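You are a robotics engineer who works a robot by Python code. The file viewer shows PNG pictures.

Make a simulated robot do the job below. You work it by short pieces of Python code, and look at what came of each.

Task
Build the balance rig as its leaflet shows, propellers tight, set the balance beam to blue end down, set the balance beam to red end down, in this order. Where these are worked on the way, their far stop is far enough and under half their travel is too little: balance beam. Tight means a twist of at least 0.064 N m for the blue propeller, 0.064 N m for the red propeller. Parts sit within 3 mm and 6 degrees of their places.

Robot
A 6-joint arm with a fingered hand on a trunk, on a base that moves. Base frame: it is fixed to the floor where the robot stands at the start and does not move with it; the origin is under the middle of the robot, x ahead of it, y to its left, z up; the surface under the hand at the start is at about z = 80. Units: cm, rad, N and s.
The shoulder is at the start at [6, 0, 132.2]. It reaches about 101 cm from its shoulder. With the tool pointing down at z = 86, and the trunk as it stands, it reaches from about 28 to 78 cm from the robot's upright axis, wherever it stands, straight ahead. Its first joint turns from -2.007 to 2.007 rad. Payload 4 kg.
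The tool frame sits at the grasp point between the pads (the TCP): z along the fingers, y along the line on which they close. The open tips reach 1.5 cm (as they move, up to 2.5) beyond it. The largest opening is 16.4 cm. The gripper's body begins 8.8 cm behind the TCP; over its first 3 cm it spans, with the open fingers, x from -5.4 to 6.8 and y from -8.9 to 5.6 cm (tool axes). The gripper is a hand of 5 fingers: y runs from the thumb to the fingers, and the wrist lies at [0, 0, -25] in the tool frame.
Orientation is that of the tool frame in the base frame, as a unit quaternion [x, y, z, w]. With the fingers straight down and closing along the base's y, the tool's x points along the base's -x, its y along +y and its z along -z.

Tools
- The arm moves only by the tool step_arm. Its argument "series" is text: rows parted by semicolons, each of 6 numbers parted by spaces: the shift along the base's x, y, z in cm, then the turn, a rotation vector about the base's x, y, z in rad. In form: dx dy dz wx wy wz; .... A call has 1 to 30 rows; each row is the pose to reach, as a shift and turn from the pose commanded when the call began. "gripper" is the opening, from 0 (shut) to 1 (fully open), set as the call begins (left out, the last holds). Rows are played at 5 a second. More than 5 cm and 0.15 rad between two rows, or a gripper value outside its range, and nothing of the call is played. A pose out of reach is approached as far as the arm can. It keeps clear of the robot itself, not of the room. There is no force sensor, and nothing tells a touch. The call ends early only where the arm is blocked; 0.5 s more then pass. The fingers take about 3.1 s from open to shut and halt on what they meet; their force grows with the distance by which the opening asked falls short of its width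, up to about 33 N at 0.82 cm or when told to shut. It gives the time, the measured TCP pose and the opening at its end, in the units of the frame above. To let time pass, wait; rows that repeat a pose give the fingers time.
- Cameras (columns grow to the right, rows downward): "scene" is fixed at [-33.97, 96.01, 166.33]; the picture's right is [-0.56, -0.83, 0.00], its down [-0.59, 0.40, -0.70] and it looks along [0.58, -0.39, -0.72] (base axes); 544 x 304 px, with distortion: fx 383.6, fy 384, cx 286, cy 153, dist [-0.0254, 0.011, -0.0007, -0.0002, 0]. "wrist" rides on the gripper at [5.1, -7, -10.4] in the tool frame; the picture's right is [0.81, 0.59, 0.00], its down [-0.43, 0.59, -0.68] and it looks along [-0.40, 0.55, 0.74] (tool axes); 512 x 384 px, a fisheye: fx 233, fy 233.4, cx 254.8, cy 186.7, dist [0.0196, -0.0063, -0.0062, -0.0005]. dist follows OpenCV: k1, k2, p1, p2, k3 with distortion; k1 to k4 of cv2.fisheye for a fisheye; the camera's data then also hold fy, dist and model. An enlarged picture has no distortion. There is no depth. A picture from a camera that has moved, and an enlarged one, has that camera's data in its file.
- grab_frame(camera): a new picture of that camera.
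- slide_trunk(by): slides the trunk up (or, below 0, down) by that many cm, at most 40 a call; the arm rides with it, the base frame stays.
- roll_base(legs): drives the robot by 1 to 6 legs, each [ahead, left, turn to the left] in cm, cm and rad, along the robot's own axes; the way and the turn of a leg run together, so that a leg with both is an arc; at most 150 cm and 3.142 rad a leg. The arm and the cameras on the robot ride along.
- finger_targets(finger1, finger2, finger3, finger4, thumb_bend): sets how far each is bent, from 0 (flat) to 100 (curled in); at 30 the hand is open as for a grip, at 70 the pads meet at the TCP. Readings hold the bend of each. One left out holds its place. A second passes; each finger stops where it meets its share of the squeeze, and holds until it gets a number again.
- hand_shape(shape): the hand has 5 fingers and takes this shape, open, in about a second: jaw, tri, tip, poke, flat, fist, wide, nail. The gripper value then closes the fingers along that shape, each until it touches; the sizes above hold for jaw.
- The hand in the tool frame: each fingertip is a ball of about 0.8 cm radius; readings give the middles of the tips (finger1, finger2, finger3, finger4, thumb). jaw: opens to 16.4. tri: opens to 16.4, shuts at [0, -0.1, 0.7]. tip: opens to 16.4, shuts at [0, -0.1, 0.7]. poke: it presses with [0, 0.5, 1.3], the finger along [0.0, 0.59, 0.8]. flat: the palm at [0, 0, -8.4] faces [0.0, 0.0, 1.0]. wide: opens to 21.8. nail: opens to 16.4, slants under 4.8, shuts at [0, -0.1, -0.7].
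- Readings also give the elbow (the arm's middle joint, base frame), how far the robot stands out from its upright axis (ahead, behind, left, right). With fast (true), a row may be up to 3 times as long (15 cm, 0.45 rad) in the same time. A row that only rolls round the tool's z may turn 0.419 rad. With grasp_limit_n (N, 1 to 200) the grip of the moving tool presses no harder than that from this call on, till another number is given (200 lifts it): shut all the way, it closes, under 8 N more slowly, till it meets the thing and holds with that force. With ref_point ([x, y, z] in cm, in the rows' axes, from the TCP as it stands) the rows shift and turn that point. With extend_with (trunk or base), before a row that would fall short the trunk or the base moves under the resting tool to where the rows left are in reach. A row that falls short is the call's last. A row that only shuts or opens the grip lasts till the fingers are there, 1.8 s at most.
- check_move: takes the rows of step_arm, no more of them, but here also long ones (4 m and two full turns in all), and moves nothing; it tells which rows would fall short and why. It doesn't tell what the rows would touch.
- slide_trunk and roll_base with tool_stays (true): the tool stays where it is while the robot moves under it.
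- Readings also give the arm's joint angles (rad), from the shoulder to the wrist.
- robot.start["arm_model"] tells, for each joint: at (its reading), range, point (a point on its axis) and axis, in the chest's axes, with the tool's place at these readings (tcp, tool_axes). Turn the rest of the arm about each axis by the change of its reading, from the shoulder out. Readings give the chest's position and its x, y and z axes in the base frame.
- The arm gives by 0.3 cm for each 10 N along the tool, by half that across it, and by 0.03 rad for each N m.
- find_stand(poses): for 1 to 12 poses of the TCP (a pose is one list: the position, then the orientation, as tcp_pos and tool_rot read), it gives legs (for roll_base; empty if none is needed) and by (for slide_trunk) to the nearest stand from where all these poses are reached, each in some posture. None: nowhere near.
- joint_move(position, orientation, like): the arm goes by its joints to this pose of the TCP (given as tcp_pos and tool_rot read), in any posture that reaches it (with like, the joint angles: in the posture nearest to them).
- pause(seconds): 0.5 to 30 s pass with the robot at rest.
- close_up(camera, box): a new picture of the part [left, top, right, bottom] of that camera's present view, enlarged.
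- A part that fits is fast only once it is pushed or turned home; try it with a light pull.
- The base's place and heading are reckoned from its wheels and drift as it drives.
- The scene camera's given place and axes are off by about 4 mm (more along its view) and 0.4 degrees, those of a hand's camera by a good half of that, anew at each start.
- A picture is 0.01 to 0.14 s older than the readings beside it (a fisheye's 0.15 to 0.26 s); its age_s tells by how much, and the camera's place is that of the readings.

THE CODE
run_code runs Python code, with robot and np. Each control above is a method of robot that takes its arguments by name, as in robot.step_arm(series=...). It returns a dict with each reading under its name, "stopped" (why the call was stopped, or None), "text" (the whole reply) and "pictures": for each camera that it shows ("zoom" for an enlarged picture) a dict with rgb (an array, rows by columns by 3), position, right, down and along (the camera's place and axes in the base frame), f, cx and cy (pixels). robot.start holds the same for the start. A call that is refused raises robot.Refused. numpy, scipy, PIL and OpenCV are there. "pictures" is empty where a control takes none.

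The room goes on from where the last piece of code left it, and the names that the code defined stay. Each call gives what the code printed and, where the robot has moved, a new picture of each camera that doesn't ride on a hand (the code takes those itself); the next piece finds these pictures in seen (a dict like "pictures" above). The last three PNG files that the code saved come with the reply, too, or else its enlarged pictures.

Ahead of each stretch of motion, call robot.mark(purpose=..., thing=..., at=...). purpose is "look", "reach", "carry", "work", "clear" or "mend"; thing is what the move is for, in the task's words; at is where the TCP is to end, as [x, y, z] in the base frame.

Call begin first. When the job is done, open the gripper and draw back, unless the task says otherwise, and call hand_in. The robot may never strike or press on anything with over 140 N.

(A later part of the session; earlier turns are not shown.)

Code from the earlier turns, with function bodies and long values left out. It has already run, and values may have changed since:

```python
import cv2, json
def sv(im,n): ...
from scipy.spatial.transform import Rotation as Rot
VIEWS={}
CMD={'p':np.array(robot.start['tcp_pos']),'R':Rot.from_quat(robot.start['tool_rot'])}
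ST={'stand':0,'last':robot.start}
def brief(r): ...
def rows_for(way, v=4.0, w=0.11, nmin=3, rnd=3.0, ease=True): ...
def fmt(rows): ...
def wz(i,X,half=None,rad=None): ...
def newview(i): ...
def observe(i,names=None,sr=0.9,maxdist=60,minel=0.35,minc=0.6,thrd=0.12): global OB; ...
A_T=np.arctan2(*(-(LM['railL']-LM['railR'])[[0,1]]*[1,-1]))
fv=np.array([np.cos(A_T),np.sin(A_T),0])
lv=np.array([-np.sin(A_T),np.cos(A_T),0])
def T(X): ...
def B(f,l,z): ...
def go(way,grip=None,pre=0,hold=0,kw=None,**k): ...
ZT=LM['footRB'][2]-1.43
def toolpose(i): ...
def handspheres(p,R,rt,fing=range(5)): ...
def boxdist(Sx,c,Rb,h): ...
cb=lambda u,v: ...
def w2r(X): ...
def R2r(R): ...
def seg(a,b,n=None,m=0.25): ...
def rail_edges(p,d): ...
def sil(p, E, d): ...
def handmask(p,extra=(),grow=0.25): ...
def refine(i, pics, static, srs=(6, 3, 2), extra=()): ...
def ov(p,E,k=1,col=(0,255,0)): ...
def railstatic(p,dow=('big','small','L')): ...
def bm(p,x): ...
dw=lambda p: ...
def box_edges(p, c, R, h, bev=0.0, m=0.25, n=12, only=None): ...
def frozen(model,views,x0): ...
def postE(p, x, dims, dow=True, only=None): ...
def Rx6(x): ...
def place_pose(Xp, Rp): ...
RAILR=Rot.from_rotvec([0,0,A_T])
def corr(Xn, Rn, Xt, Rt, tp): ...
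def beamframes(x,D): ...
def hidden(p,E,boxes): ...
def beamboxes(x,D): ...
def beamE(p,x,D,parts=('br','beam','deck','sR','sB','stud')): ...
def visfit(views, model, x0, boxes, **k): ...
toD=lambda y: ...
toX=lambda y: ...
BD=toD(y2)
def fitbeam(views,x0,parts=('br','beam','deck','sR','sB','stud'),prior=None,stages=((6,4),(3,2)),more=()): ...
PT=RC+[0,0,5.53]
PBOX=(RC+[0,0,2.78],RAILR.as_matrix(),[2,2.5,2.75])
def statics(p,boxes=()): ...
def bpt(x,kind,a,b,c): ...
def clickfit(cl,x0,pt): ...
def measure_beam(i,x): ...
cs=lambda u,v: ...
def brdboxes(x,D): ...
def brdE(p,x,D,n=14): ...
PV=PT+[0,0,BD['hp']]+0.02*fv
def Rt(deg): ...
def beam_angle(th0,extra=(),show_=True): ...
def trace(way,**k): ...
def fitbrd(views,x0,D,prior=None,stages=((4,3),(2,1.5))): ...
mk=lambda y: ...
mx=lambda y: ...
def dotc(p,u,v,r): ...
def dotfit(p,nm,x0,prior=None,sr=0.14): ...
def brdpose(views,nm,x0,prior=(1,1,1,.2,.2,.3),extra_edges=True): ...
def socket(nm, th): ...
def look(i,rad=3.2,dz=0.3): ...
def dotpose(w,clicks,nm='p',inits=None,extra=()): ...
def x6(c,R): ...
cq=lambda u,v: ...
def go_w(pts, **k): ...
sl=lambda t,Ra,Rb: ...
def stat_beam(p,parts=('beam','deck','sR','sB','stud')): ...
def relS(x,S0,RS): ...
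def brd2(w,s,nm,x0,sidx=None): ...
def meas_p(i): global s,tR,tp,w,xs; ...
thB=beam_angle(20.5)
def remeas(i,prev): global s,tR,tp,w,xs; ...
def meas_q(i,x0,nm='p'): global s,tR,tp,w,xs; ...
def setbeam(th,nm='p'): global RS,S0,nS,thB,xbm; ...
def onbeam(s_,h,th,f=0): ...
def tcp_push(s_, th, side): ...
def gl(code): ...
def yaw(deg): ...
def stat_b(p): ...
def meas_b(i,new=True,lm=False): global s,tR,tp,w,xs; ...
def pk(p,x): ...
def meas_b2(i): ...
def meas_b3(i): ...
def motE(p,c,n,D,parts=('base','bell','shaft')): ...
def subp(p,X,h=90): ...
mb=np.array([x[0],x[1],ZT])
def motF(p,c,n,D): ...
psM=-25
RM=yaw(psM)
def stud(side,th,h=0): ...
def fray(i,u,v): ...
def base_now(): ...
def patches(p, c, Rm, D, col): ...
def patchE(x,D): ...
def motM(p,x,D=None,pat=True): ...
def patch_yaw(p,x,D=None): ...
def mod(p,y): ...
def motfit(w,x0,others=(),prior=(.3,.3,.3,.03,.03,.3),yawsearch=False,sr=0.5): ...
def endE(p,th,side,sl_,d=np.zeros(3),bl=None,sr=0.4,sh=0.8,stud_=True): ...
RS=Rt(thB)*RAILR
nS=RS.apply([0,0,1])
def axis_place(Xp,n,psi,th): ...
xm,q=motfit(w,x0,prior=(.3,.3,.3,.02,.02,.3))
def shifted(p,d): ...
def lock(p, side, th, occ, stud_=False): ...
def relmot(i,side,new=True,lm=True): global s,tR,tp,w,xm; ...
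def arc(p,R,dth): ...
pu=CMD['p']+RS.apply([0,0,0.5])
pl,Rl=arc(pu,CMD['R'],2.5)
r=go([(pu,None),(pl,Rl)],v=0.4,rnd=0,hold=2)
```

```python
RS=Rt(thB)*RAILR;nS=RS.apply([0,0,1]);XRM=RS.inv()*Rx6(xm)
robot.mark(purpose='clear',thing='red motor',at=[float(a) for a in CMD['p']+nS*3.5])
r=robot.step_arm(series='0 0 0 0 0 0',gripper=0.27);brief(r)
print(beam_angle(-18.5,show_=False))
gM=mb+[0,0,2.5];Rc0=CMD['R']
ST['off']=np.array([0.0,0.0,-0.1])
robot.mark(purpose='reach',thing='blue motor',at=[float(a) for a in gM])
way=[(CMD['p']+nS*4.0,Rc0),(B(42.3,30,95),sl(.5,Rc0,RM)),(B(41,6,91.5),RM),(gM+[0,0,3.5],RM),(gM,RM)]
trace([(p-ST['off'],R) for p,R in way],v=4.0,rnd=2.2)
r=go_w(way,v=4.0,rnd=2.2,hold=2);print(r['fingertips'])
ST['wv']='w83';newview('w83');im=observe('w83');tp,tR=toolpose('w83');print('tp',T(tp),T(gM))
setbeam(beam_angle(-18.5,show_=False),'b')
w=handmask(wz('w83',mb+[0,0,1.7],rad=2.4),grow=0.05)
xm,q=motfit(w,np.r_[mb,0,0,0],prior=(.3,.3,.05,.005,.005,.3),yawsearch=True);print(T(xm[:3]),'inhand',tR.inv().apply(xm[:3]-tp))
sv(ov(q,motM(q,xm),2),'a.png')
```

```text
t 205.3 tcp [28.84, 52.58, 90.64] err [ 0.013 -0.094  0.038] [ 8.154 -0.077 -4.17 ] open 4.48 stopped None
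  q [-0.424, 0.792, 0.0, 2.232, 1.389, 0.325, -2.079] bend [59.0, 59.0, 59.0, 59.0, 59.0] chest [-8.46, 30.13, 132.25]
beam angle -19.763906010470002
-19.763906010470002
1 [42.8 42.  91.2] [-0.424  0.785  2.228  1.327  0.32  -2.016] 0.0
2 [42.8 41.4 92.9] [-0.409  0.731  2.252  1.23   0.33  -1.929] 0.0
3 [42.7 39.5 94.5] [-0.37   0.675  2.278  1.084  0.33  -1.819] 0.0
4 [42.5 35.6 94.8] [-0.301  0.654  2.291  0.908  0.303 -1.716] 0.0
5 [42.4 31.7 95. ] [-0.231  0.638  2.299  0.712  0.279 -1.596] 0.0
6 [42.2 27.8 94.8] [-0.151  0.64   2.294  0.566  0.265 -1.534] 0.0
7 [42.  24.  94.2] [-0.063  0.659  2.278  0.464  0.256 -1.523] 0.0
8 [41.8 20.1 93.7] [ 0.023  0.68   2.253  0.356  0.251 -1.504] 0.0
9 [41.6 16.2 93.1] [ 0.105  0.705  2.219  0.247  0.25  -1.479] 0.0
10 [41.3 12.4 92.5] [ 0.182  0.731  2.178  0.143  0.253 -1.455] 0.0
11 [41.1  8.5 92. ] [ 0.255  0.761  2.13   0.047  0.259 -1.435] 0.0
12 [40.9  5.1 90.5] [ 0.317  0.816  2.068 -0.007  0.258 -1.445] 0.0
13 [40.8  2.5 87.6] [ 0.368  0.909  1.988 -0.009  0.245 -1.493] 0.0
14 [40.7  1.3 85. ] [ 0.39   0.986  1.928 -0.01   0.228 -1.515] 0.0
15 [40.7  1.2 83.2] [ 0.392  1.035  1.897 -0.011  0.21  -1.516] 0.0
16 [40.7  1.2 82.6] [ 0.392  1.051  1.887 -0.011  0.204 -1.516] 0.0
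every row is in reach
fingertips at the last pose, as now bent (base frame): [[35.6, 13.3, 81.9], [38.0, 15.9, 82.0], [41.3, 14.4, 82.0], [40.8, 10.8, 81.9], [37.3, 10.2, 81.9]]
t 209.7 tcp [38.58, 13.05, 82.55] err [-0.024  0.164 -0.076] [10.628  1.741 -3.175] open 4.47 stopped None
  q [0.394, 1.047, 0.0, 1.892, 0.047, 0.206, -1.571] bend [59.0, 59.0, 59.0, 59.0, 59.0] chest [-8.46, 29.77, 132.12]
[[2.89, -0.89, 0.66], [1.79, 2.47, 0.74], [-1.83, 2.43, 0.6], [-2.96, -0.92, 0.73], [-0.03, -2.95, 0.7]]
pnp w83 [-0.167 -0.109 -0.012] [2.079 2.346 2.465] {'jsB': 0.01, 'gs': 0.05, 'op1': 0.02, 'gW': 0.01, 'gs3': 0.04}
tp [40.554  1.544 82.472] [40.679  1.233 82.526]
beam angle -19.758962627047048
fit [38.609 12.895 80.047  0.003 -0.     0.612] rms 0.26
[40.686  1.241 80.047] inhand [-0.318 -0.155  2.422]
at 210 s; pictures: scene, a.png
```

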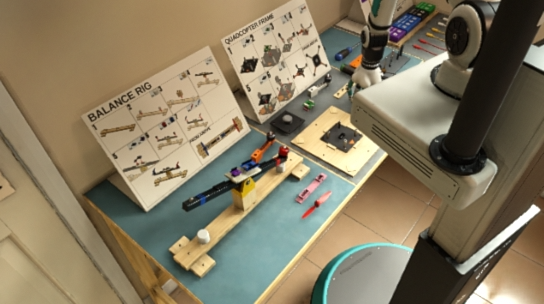

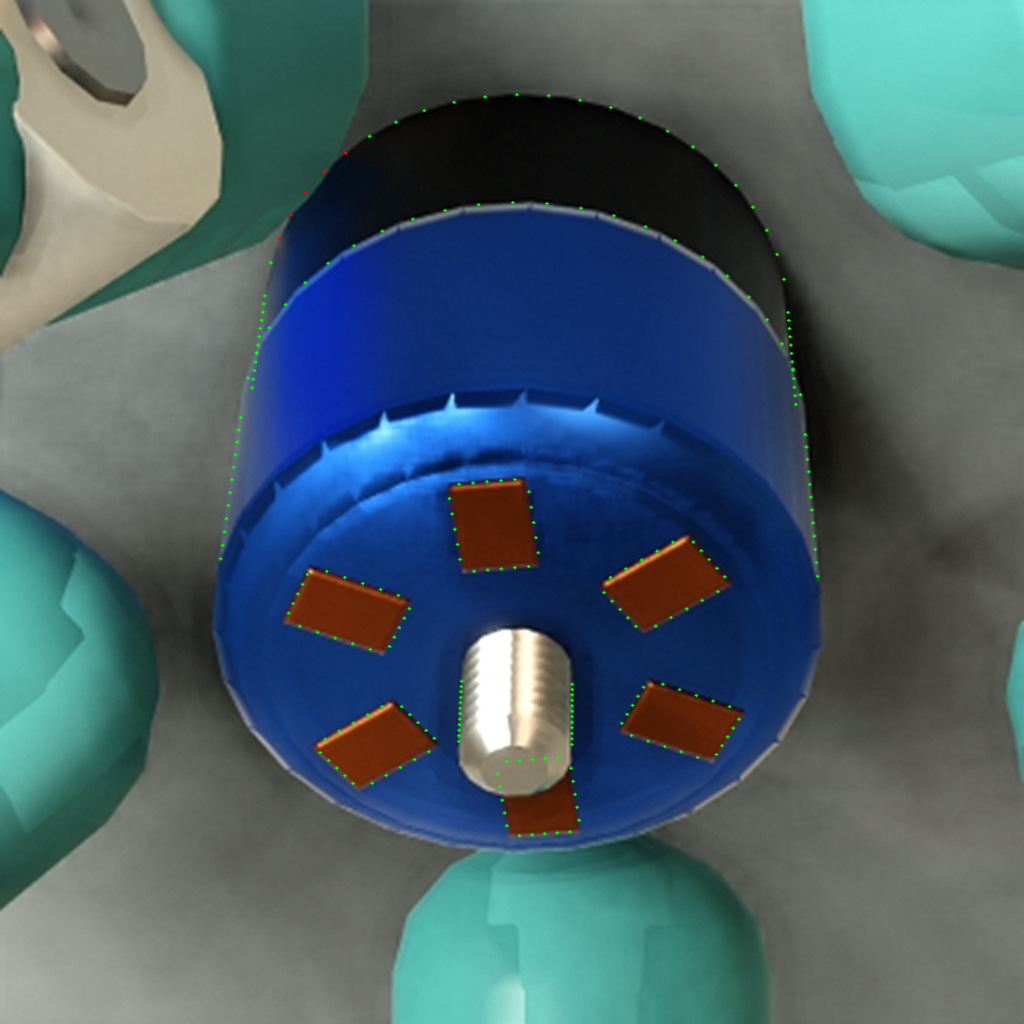

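```python
d=xm[:3]-tp;d[2]=0
r=go([(CMD['p']+d*0.75,None)],nmin=2)
r=robot.step_arm(series='0 0 0 0 0 0;0 0 0 0 0 0',gripper=0.0,grasp_limit_n=25);brief(r);print(r['fingertips'])
ST['wv']='w84';newview('w84');im=observe('w84');tp,tR=toolpose('w84');print('tp',T(tp))
w=handmask(wz('w84',mb+[0,0,1.7],rad=2.4),grow=0.05);WBP2=wz('w84',B(36,-13,ZT+1),rad=3);WBP2b=wz('w84',B(36,-13,ZT+1),rad=8)
xm,q=motfit(w,xm,prior=(.3,.3,.1,.02,.02,.3));INP=tR.inv().apply(xm[:3]-tp);INR=tR.inv()*Rx6(xm);print('inhand',INP,INR.apply([0,0,1]))
sv(ov(q,motM(q,xm),2),'a.png')
SB=stud(1,thB);RS=Rt(thB)*RAILR;nS=RS.apply([0,0,1])
ph,Rh=axis_place(SB+nS*1.6,nS,psM,thB);Rc0=CMD['R'];ST['off']=np.array([0.0,0.2,0.0])
way=[(tp+[0,0,5],Rc0),(B(41,10,95),Rc0),(B(42,45,101.5),sl(.6,Rc0,Rh)),(ph+nS*2.5-3*lv,Rh),(ph+nS*1.5,Rh),(ph,Rh)]
trace([(p-ST['off'],R) for p,R in way],v=4.2,rnd=2.5)
def rigboxes(th):
    x=np.array([*(PT+0.02*fv),0,0,A_T,np.radians(th)]);R=(Rt(th)*RAILR).as_matrix()
    return list(beamboxes(x,BD).values())+[PBOX,(onbeam(2.88,3.5,th),R,[1,1.2,.5]),(onbeam(-2.18,3.5,th),R,[1.4,2.2,.5]),(stud(-1,th,1.7),R,[1.4,1.4,1.7])]
rows,_,_=rows_for([(p-ST['off'],R) for p,R in way],v=4.2,rnd=2.5)
print([round(min(boxdist(np.vstack([handspheres(CMD['p']+rw[:3],Rot.from_rotvec(rw[3:])*Rc0,1.8),np.r_[CMD['p']+rw[:3]+(Rot.from_rotvec(rw[3:])*Rc0).apply([0,0,1.2]),1.6]]),*b) for b in rigboxes(thB)),1) for rw in rows])
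```

```text
t 210.6 tcp [38.73, 12.86, 82.53] err [-0.034  0.163 -0.096] [10.628  1.741 -3.175] open 4.47 stopped None
  q [0.396, 1.049, 0.0, 1.883, 0.045, 0.213, -1.571] bend [59.0, 59.0, 59.0, 59.0, 59.0] chest [-8.46, 29.76, 132.12]
t 212.3 tcp [38.69, 12.84, 82.5] err [-0.074  0.143 -0.126] [10.628  1.741 -3.175] open 2.36 stopped None
  q [0.396, 1.049, 0.0, 1.885, 0.045, 0.211, -1.573] bend [66.0, 65.0, 65.0, 65.0, 64.0] chest [-8.46, 29.77, 132.12]
[[1.63, -0.57, 0.6], [1.14, 1.49, 0.55], [-1.13, 1.62, 0.65], [-1.82, -0.52, 0.57], [-0.01, -1.81, 0.59]]
pnp w84 [-0.021  0.058  0.042] [0.356 2.579 2.177] {'jsB': 0.01, 'bp2': 0.02, 'gs': 0.04, 'op1': 0.01, 'gW': 0.01, 'gs3': 0.03, 'jsR': 0.02}
tp [40.712  1.347 82.478]
fit [38.665 13.056 80.144  0.01   0.003  0.64 ] rms 0.17
inhand [-0.05   0.053  2.335] [-0.001  0.    -1.   ]
1 [40.8  1.  83. ] [ 0.387  1.037  1.894 -0.011  0.211 -1.511] 0.0
2 [40.7  1.1 84.3] [ 0.387  1.003  1.916 -0.01   0.223 -1.512] 0.0
3 [40.7  1.3 86.3] [ 0.384  0.948  1.951 -0.009  0.242 -1.509] 0.0
4 [40.7  2.5 88.6] [ 0.362  0.878  2.007 -0.009  0.256 -1.488] 0.0
5 [40.8  5.2 91. ] [ 0.308  0.795  2.085 -0.009  0.261 -1.435] 0.0
6 [40.9  8.3 93.7] [ 0.244  0.704  2.163 -0.007  0.276 -1.371] 0.0
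7 [41.  11.9 95.4] [ 0.17   0.639  2.223  0.033  0.286 -1.336] 0.0
8 [41.1 16.  96.1] [ 0.087  0.603  2.268  0.113  0.286 -1.33 ] 0.0
9 [41.2 20.  96.9] [-0.001  0.569  2.305  0.196  0.291 -1.321] 0.0
10 [41.3 24.  97.6] [-0.094  0.539  2.332  0.277  0.299 -1.306] 0.0
11 [41.5 28.1 98.4] [-0.189  0.513  2.349  0.353  0.31  -1.283] 0.0
12 [41.6 32.1 99.1] [-0.286  0.491  2.356  0.421  0.323 -1.25 ] 0.0
13 [41.7 36.1 99.9] [-0.383  0.474  2.352  0.479  0.338 -1.207] 0.0
14 [ 41.8  40.2 100.6] [-0.477  0.463  2.339  0.528  0.353 -1.155] 0.0
15 [ 41.9  44.2 101.4] [-0.567  0.458  2.315  0.566  0.368 -1.096] 0.0
16 [ 42.   48.3 102. ] [-0.654  0.461  2.28   0.595  0.381 -1.033] 0.0
17 [ 42.2  52.3 102.6] [-0.735  0.472  2.236  0.616  0.393 -0.966] 0.0
18 [ 42.3  56.4 103.2] [-0.81   0.489  2.184  0.628  0.405 -0.897] 0.0
19 [ 42.4  60.4 103.7] [-0.879  0.511  2.123  0.633  0.417 -0.826] 0.0
20 [ 42.6  64.5 104.3] [-0.941  0.538  2.054  0.631  0.431 -0.755] 0.0
21 [ 42.7  68.1 104.8] [-0.993  0.568  1.985  0.624  0.444 -0.689] 0.0
22 [ 42.7  71.  104.7] [-1.032  0.605  1.924  0.609  0.449 -0.633] 0.0
23 [ 42.7  72.7 104. ] [-1.058  0.643  1.88   0.599  0.446 -0.598] 0.0
24 [ 42.7  73.5 103.1] [-1.068  0.671  1.859  0.604  0.437 -0.595] 0.0
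25 [ 42.7  73.6 102.7] [-1.07   0.681  1.854  0.61   0.433 -0.6  ] 0.0
every row is in reach
fingertips at the last pose, as now bent (base frame): [[17.9, 83.1, 102.4], [19.4, 84.7, 102.8], [21.4, 83.9, 102.3], [21.1, 81.8, 101.6], [18.9, 81.4, 101.7]]
[np.float64(33.7), np.float64(33.5), np.float64(33.3), np.float64(32.1), np.float64(29.7), np.float64(27.2), np.float64(24.3), np.float64(21.1), np.float64(18.0), np.float64(14.9), np.float64(12.1), np.float64(9.7), np.float64(8.0), np.float64(7.1), np.float64(7.3), np.float64(6.6), np.float64(5.1), np.float64(4.3), np.float64(3.5), np.float64(4.4), np.float64(5.0), np.float64(3.9), np.float64(2.6), np.float64(1.6), np.float64(1.2)]
at 212 s; pictures: scene, a.png
```

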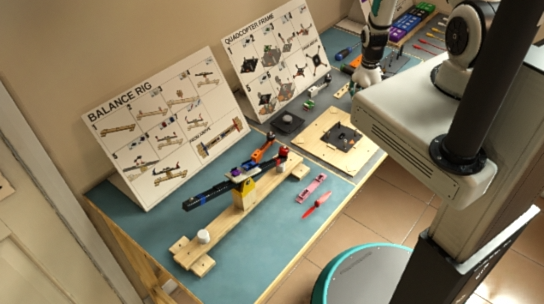

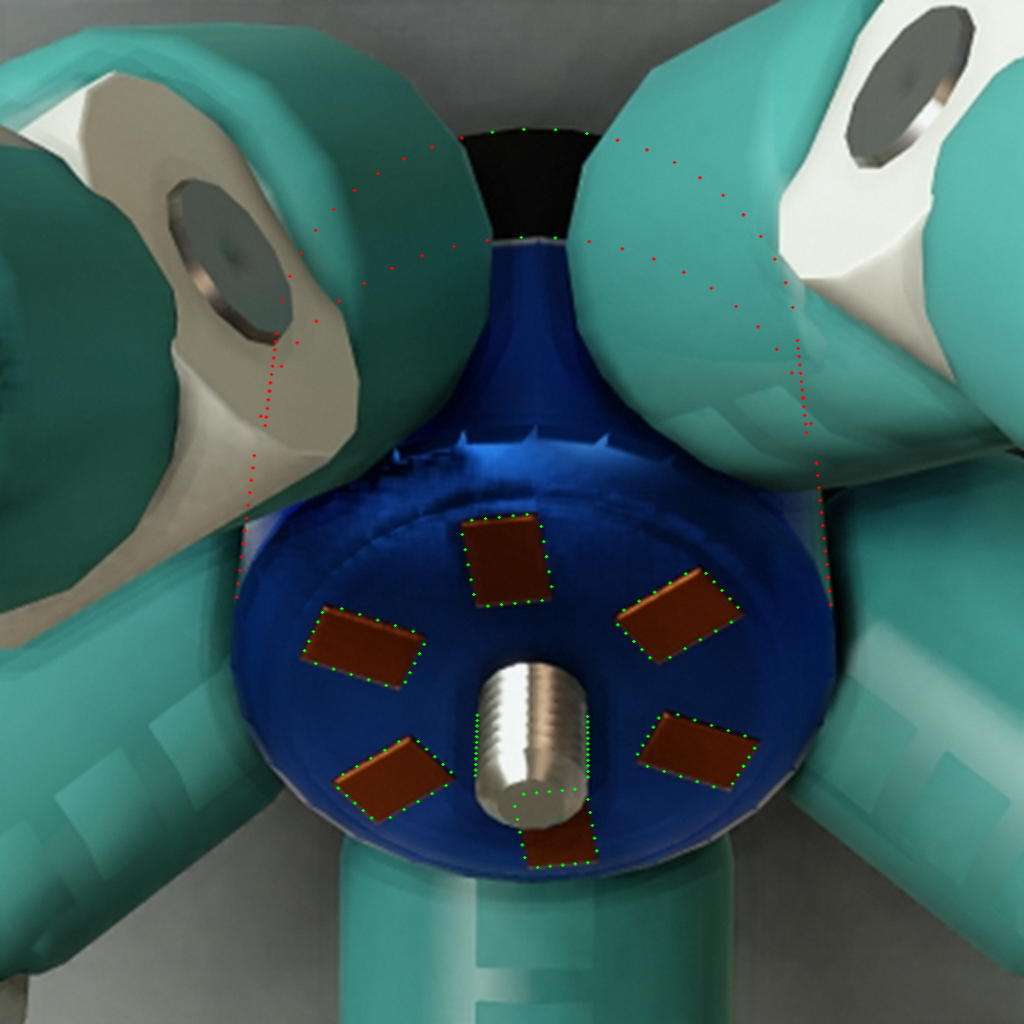

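```python
robot.mark(purpose='carry',thing='blue motor',at=[float(a) for a in ph])
r=go_w(way,v=4.2,rnd=2.5,hold=2);print(r['fingertips'])
rel,ax=relmot('w85',1)
sv(cv2.resize(VIEWS['w85']['rgb'],None,fx=2,fy=2,interpolation=cv2.INTER_CUBIC),'c.png')
```

```text
t 218.4 tcp [19.84, 82.82, 102.72] err [ 0.105  0.05  -0.015] [ 4.067  1.074 -5.754] open 2.36 stopped None
  q [-1.063, 0.665, 0.0, 1.874, 0.641, 0.424, -0.632] bend [66.0, 65.0, 65.0, 65.0, 64.0] chest [-8.52, 30.23, 132.24]
[[1.69, -0.5, 0.61], [1.14, 1.49, 0.55], [-1.13, 1.62, 0.65], [-1.83, -0.63, 0.56], [-0.01, -1.81, 0.59]]
pnp w85 [-0.113  0.146  0.126] [2.545 1.596 1.85 ] {'oh1': 0.01, 'oh2': 0.0, 'footLF': 0.02, 'railL': 0.01, 'footLB': 0.01}
 lock [-0.026  0.095]
 lock [ 0.018 -0.098]
fit [ 19.657  84.06  100.572   0.349   0.107   0.634] rms 0.24
rel [0.164 0.267 1.539] axis [ 0.003 -0.02   1.   ] inhand [-0.094  0.12   2.367]
at 218 s; pictures: scene, a.png, b.png, c.png
```

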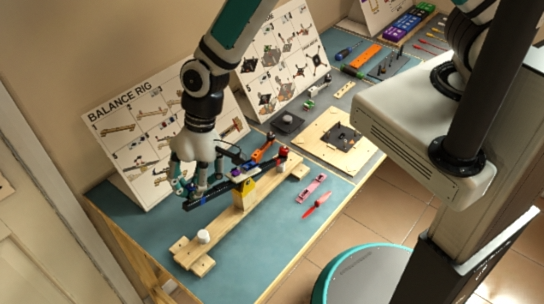

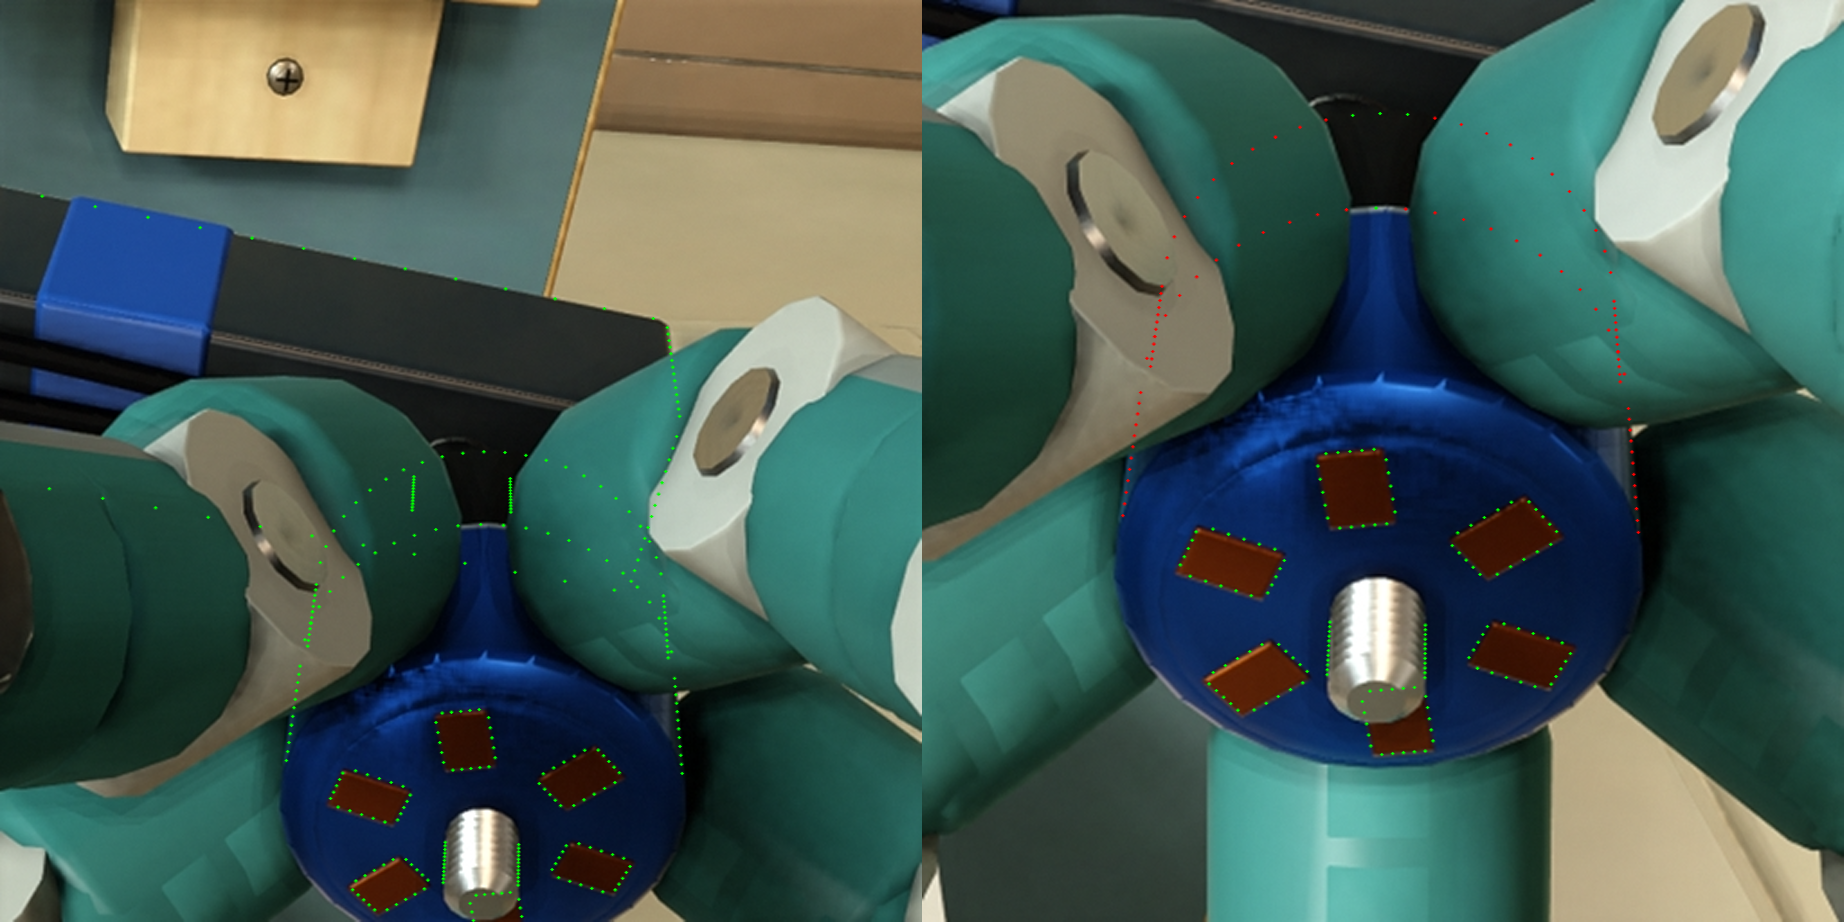

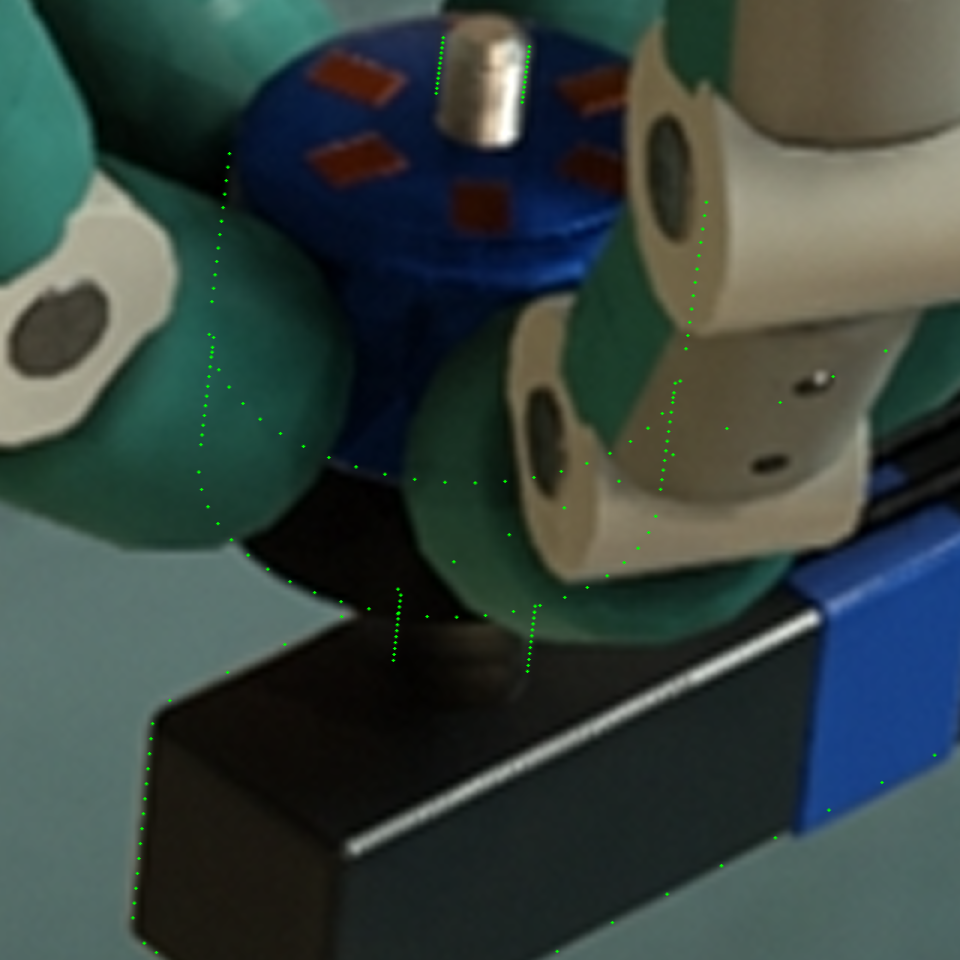

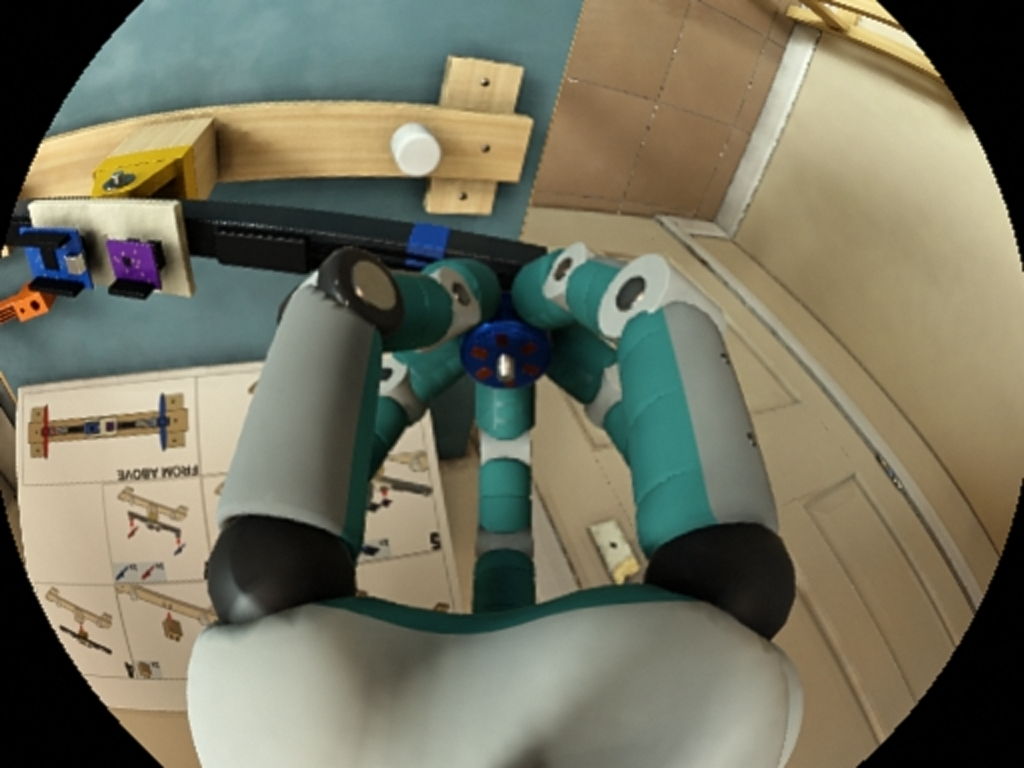

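```python
INP=np.array([-0.08,0.1,2.36])
Rn=Rot.from_rotvec(np.cross(RS.apply(ax),nS)*0.7)
pc=CMD['p']+RS.apply([-0.14,-0.2,-0.55])+(Rn.apply(nS*2.36)-nS*2.36)
r=go([(pc,Rn*CMD['R'])],v=0.5,hold=2)
rel,ax=relmot('w86',1)
```

```text
t 219.7 tcp [19.74, 82.82, 102.23] err [0.151 0.064 0.07 ] [13.72   1.282 -5.861] open 2.36 stopped None
  q [-1.07, 0.672, 0.0, 1.878, 0.634, 0.41, -0.623] bend [66.0, 65.0, 65.0, 65.0, 64.0] chest [-8.52, 30.22, 132.24]
pnp w86 [-0.024  0.     0.012] [-1.4    0.245 -0.974] {'oh1': 0.0, 'oh2': 0.0, 'footLF': 0.01, 'railL': 0.01, 'footLB': 0.01}
 lock [-0.016  0.08 ]
 lock [ 0.017 -0.099]
fit [19.492 83.877 99.926  0.335  0.101  0.636] rms 0.26
rel [-0.046 -0.073  0.974] axis [ 0.    -0.005  1.   ] inhand [-0.107  0.118  2.38 ]
at 220 s; pictures: scene, a.png, b.png
```

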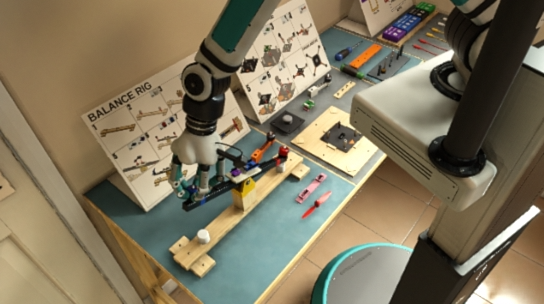

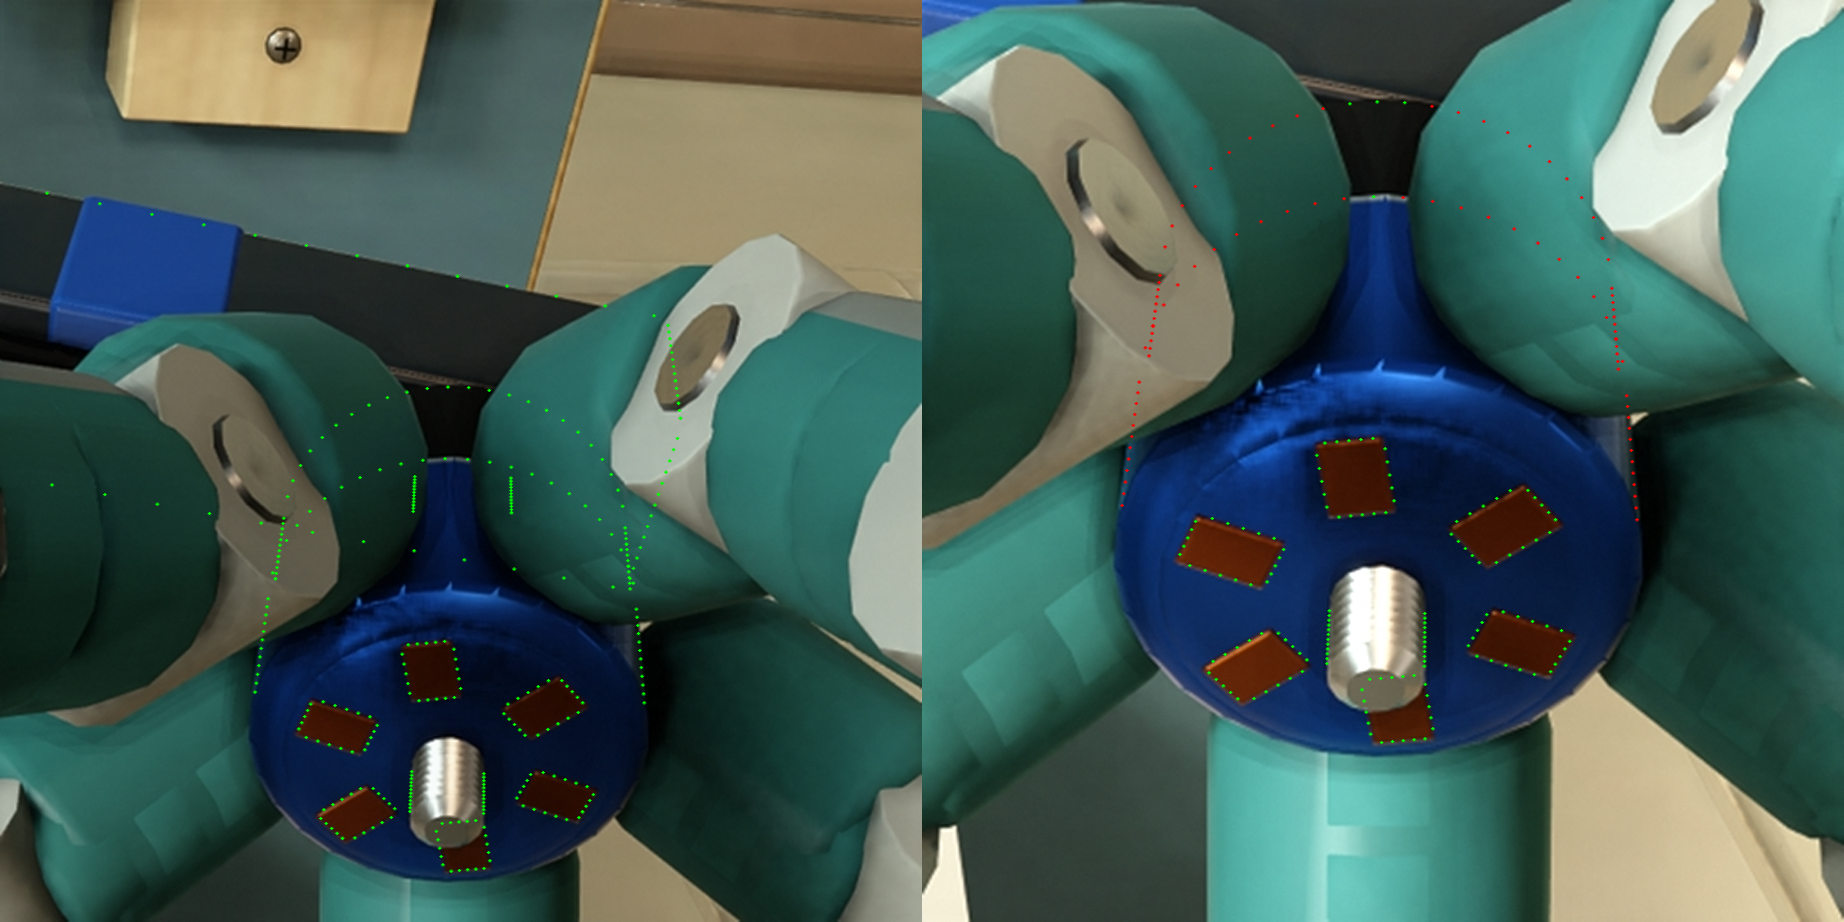

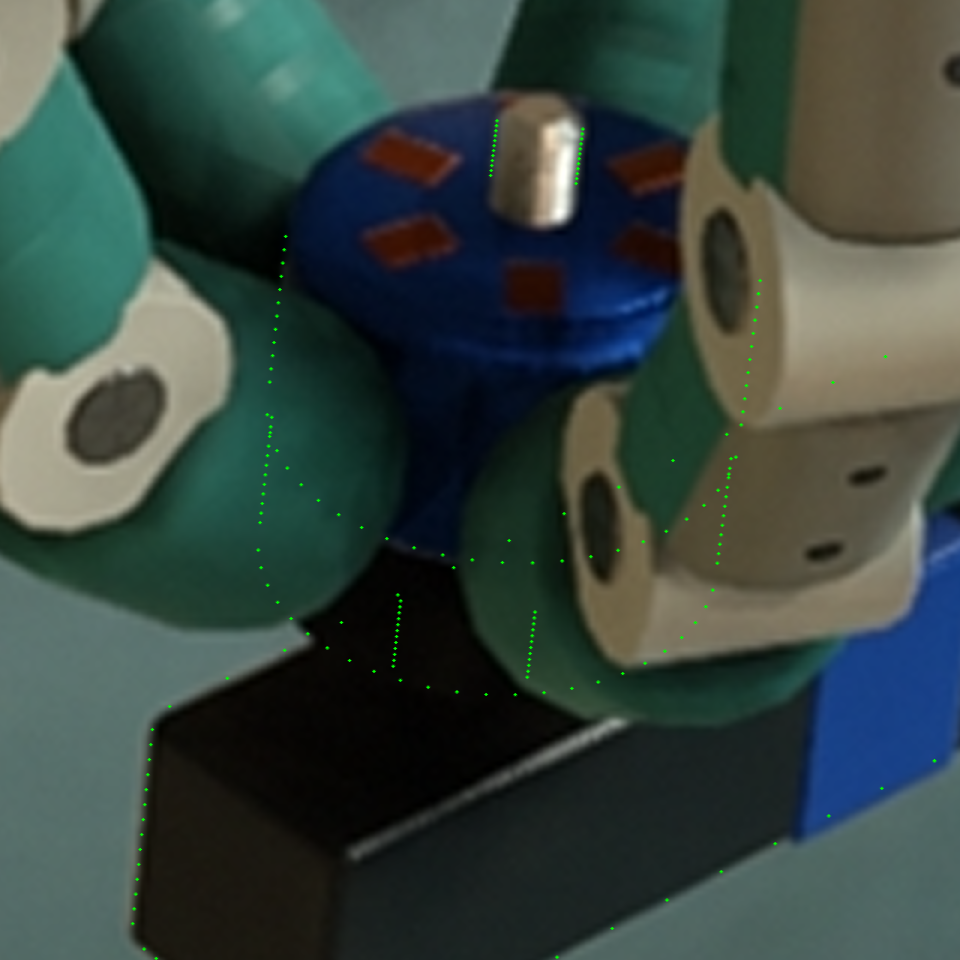

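```python
r=go([(CMD['p']+RS.apply([0.05,0.05,-0.08]),None),(CMD['p']+RS.apply([0.05,0.06,-0.68]),None)],v=0.25,rnd=0,hold=2)
ST['wv']='w87';newview('w87');setbeam(beam_angle(-19.3,show_=False),'b')
rel,ax=relmot('w87',1,new=False)
```

```text
t 220.9 tcp [19.64, 83.08, 101.54] err [ 0.086  0.035 -0.001] [13.72   1.282 -5.861] open 2.36 stopped None
  q [-1.072, 0.695, 0.0, 1.864, 0.642, 0.405, -0.632] bend [66.0, 65.0, 65.0, 65.0, 64.0] chest [-8.53, 30.23, 132.24]
beam angle -19.819166203850703
pnp w87 [ 0.029 -0.016  0.003] [-0.318 -0.788 -1.513] {'oh1': 0.0, 'footLF': 0.0, 'railL': 0.01, 'footLB': 0.01}
 lock [-0.005  0.024]
 lock [ 0.004 -0.092]
fit [19.49  84.201 99.309  0.33   0.099  0.634] rms 0.15
rel [0.045 0.013 0.271] axis [-0.     0.001  1.   ] inhand [-0.051  0.032  2.267]
at 221 s; pictures: scene, a.png, b.png
```

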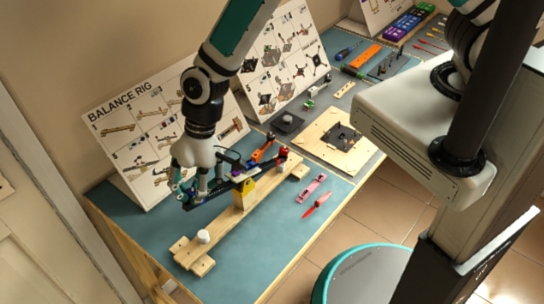

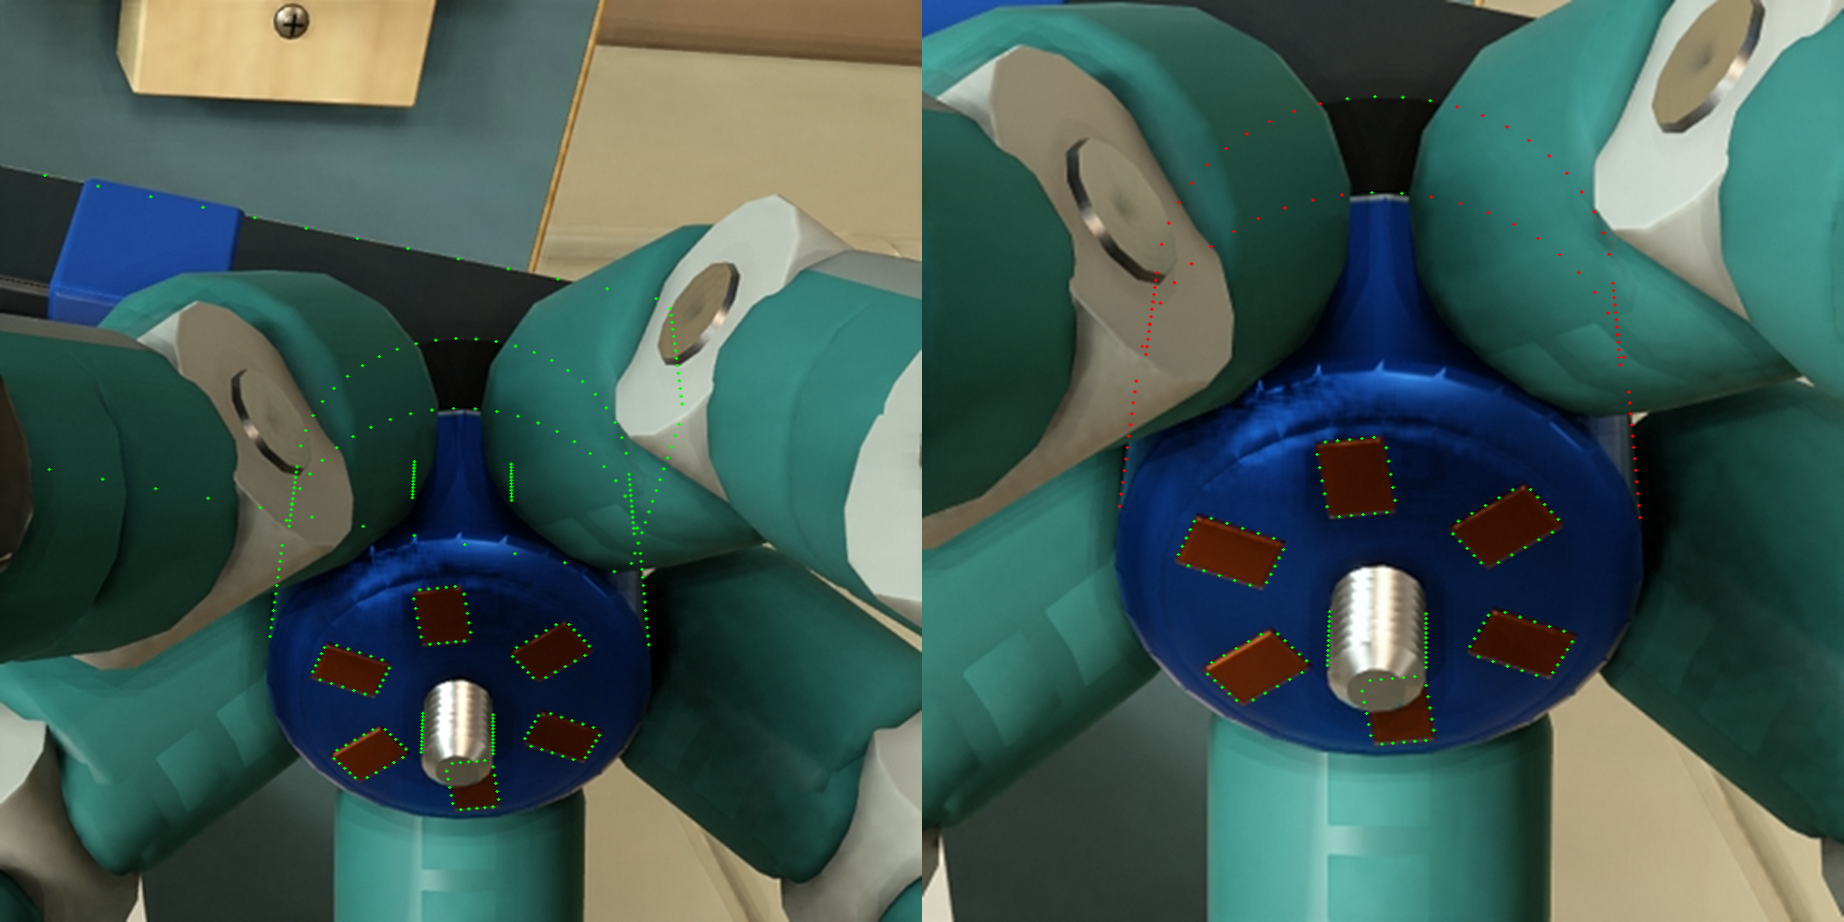

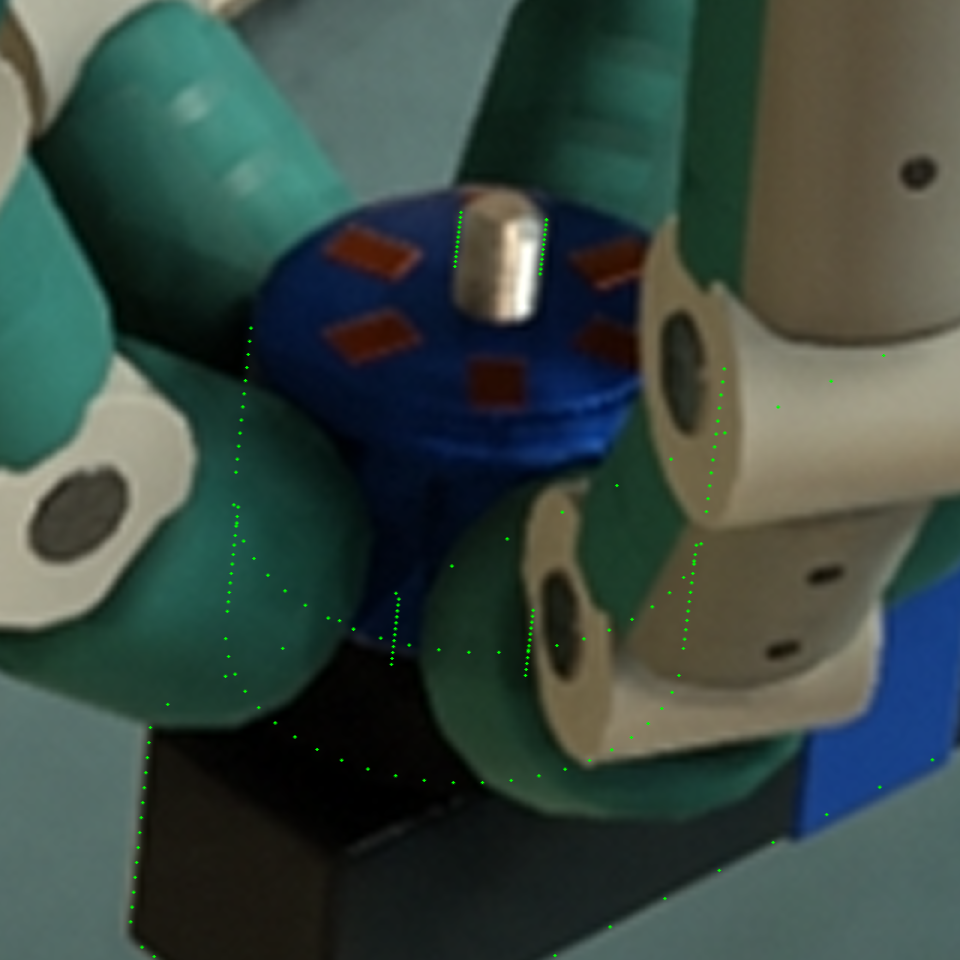

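```python
def arc_go(th0,th1,shift,n,hold=2):
    # follow the beam from th0 to th1; shift (beam axes) is blended in
    off=tp-CMD['p'];R_0=CMD['R'];p_0=CMD['p'].copy();t=np.arange(1,n+1)/n;a=0.25
    sfr=np.where(t<a,t**2/(2*a),np.where(t>1-a,1-a-(1-t)**2/(2*a),t-a/2))/(1-a);rows=[]
    for u,tt in zip(sfr,t):
        p_,R_=arc(tp+(Rt(th0)*RAILR).apply(np.array(shift)*min(1,tt*3)),R_0,(th1-th0)*u);rows.append(np.r_[p_-off-p_0,(R_*R_0.inv()).as_rotvec()])
    rows=np.array(rows+rows[-1:]*hold);c=robot.check_move(series=fmt(rows));assert c['text'].startswith('every row'),c['text']
    r=robot.step_arm(series=fmt(rows));CMD['p']=p_-off;CMD['R']=R_;brief(r);return r
robot.mark(purpose='work',thing='blue motor',at=[float(a) for a in stud(1,20.7,2.35)])
r=arc_go(thB,2.0,[0,0,-0.15],8)
ST['wv']='w88';newview('w88');setbeam(beam_angle(2.0,show_=False),'b')
rel,ax=relmot('w88',1,new=False);print('off',tp-CMD['p'],'tcp in beam',RS.inv().apply(tp-stud(1,thB)),RS.inv().apply(np.array(r['tcp_pos'])-CMD['p']))
```

```text
t 223.0 tcp [18.93, 85.19, 95.36] err [ 0.027 -0.023  0.055] [10.643  0.163 -1.186] open 2.36 stopped None
  q [-1.211, 0.955, 0.0, 1.501, -0.042, 0.709, 0.11] bend [66.0, 65.0, 65.0, 65.0, 64.0] chest [-8.56, 30.31, 132.15]
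beam angle 2.3319576440225904
pnp w88 [ 0.04  -0.037 -0.066] [-0.545 -0.222  1.19 ] {'footRB': 0.0, 'footLF': 0.01, 'railL': 0.01}
 lock [-0.009  0.047]
 lock [ 0.004 -0.055]
fit [18.979 85.431 92.913 -0.028 -0.016  0.634] rms 0.16
rel [-0.091 -0.075  0.18 ] axis [-0.007 -0.01   1.   ] inhand [-0.07   0.089  2.307]
off [-0.031  0.259 -0.054] tcp in beam [-0.181 -0.101  2.519] [ 0.019 -0.032  0.054]
at 223 s; pictures: scene, a.png, b.png
```

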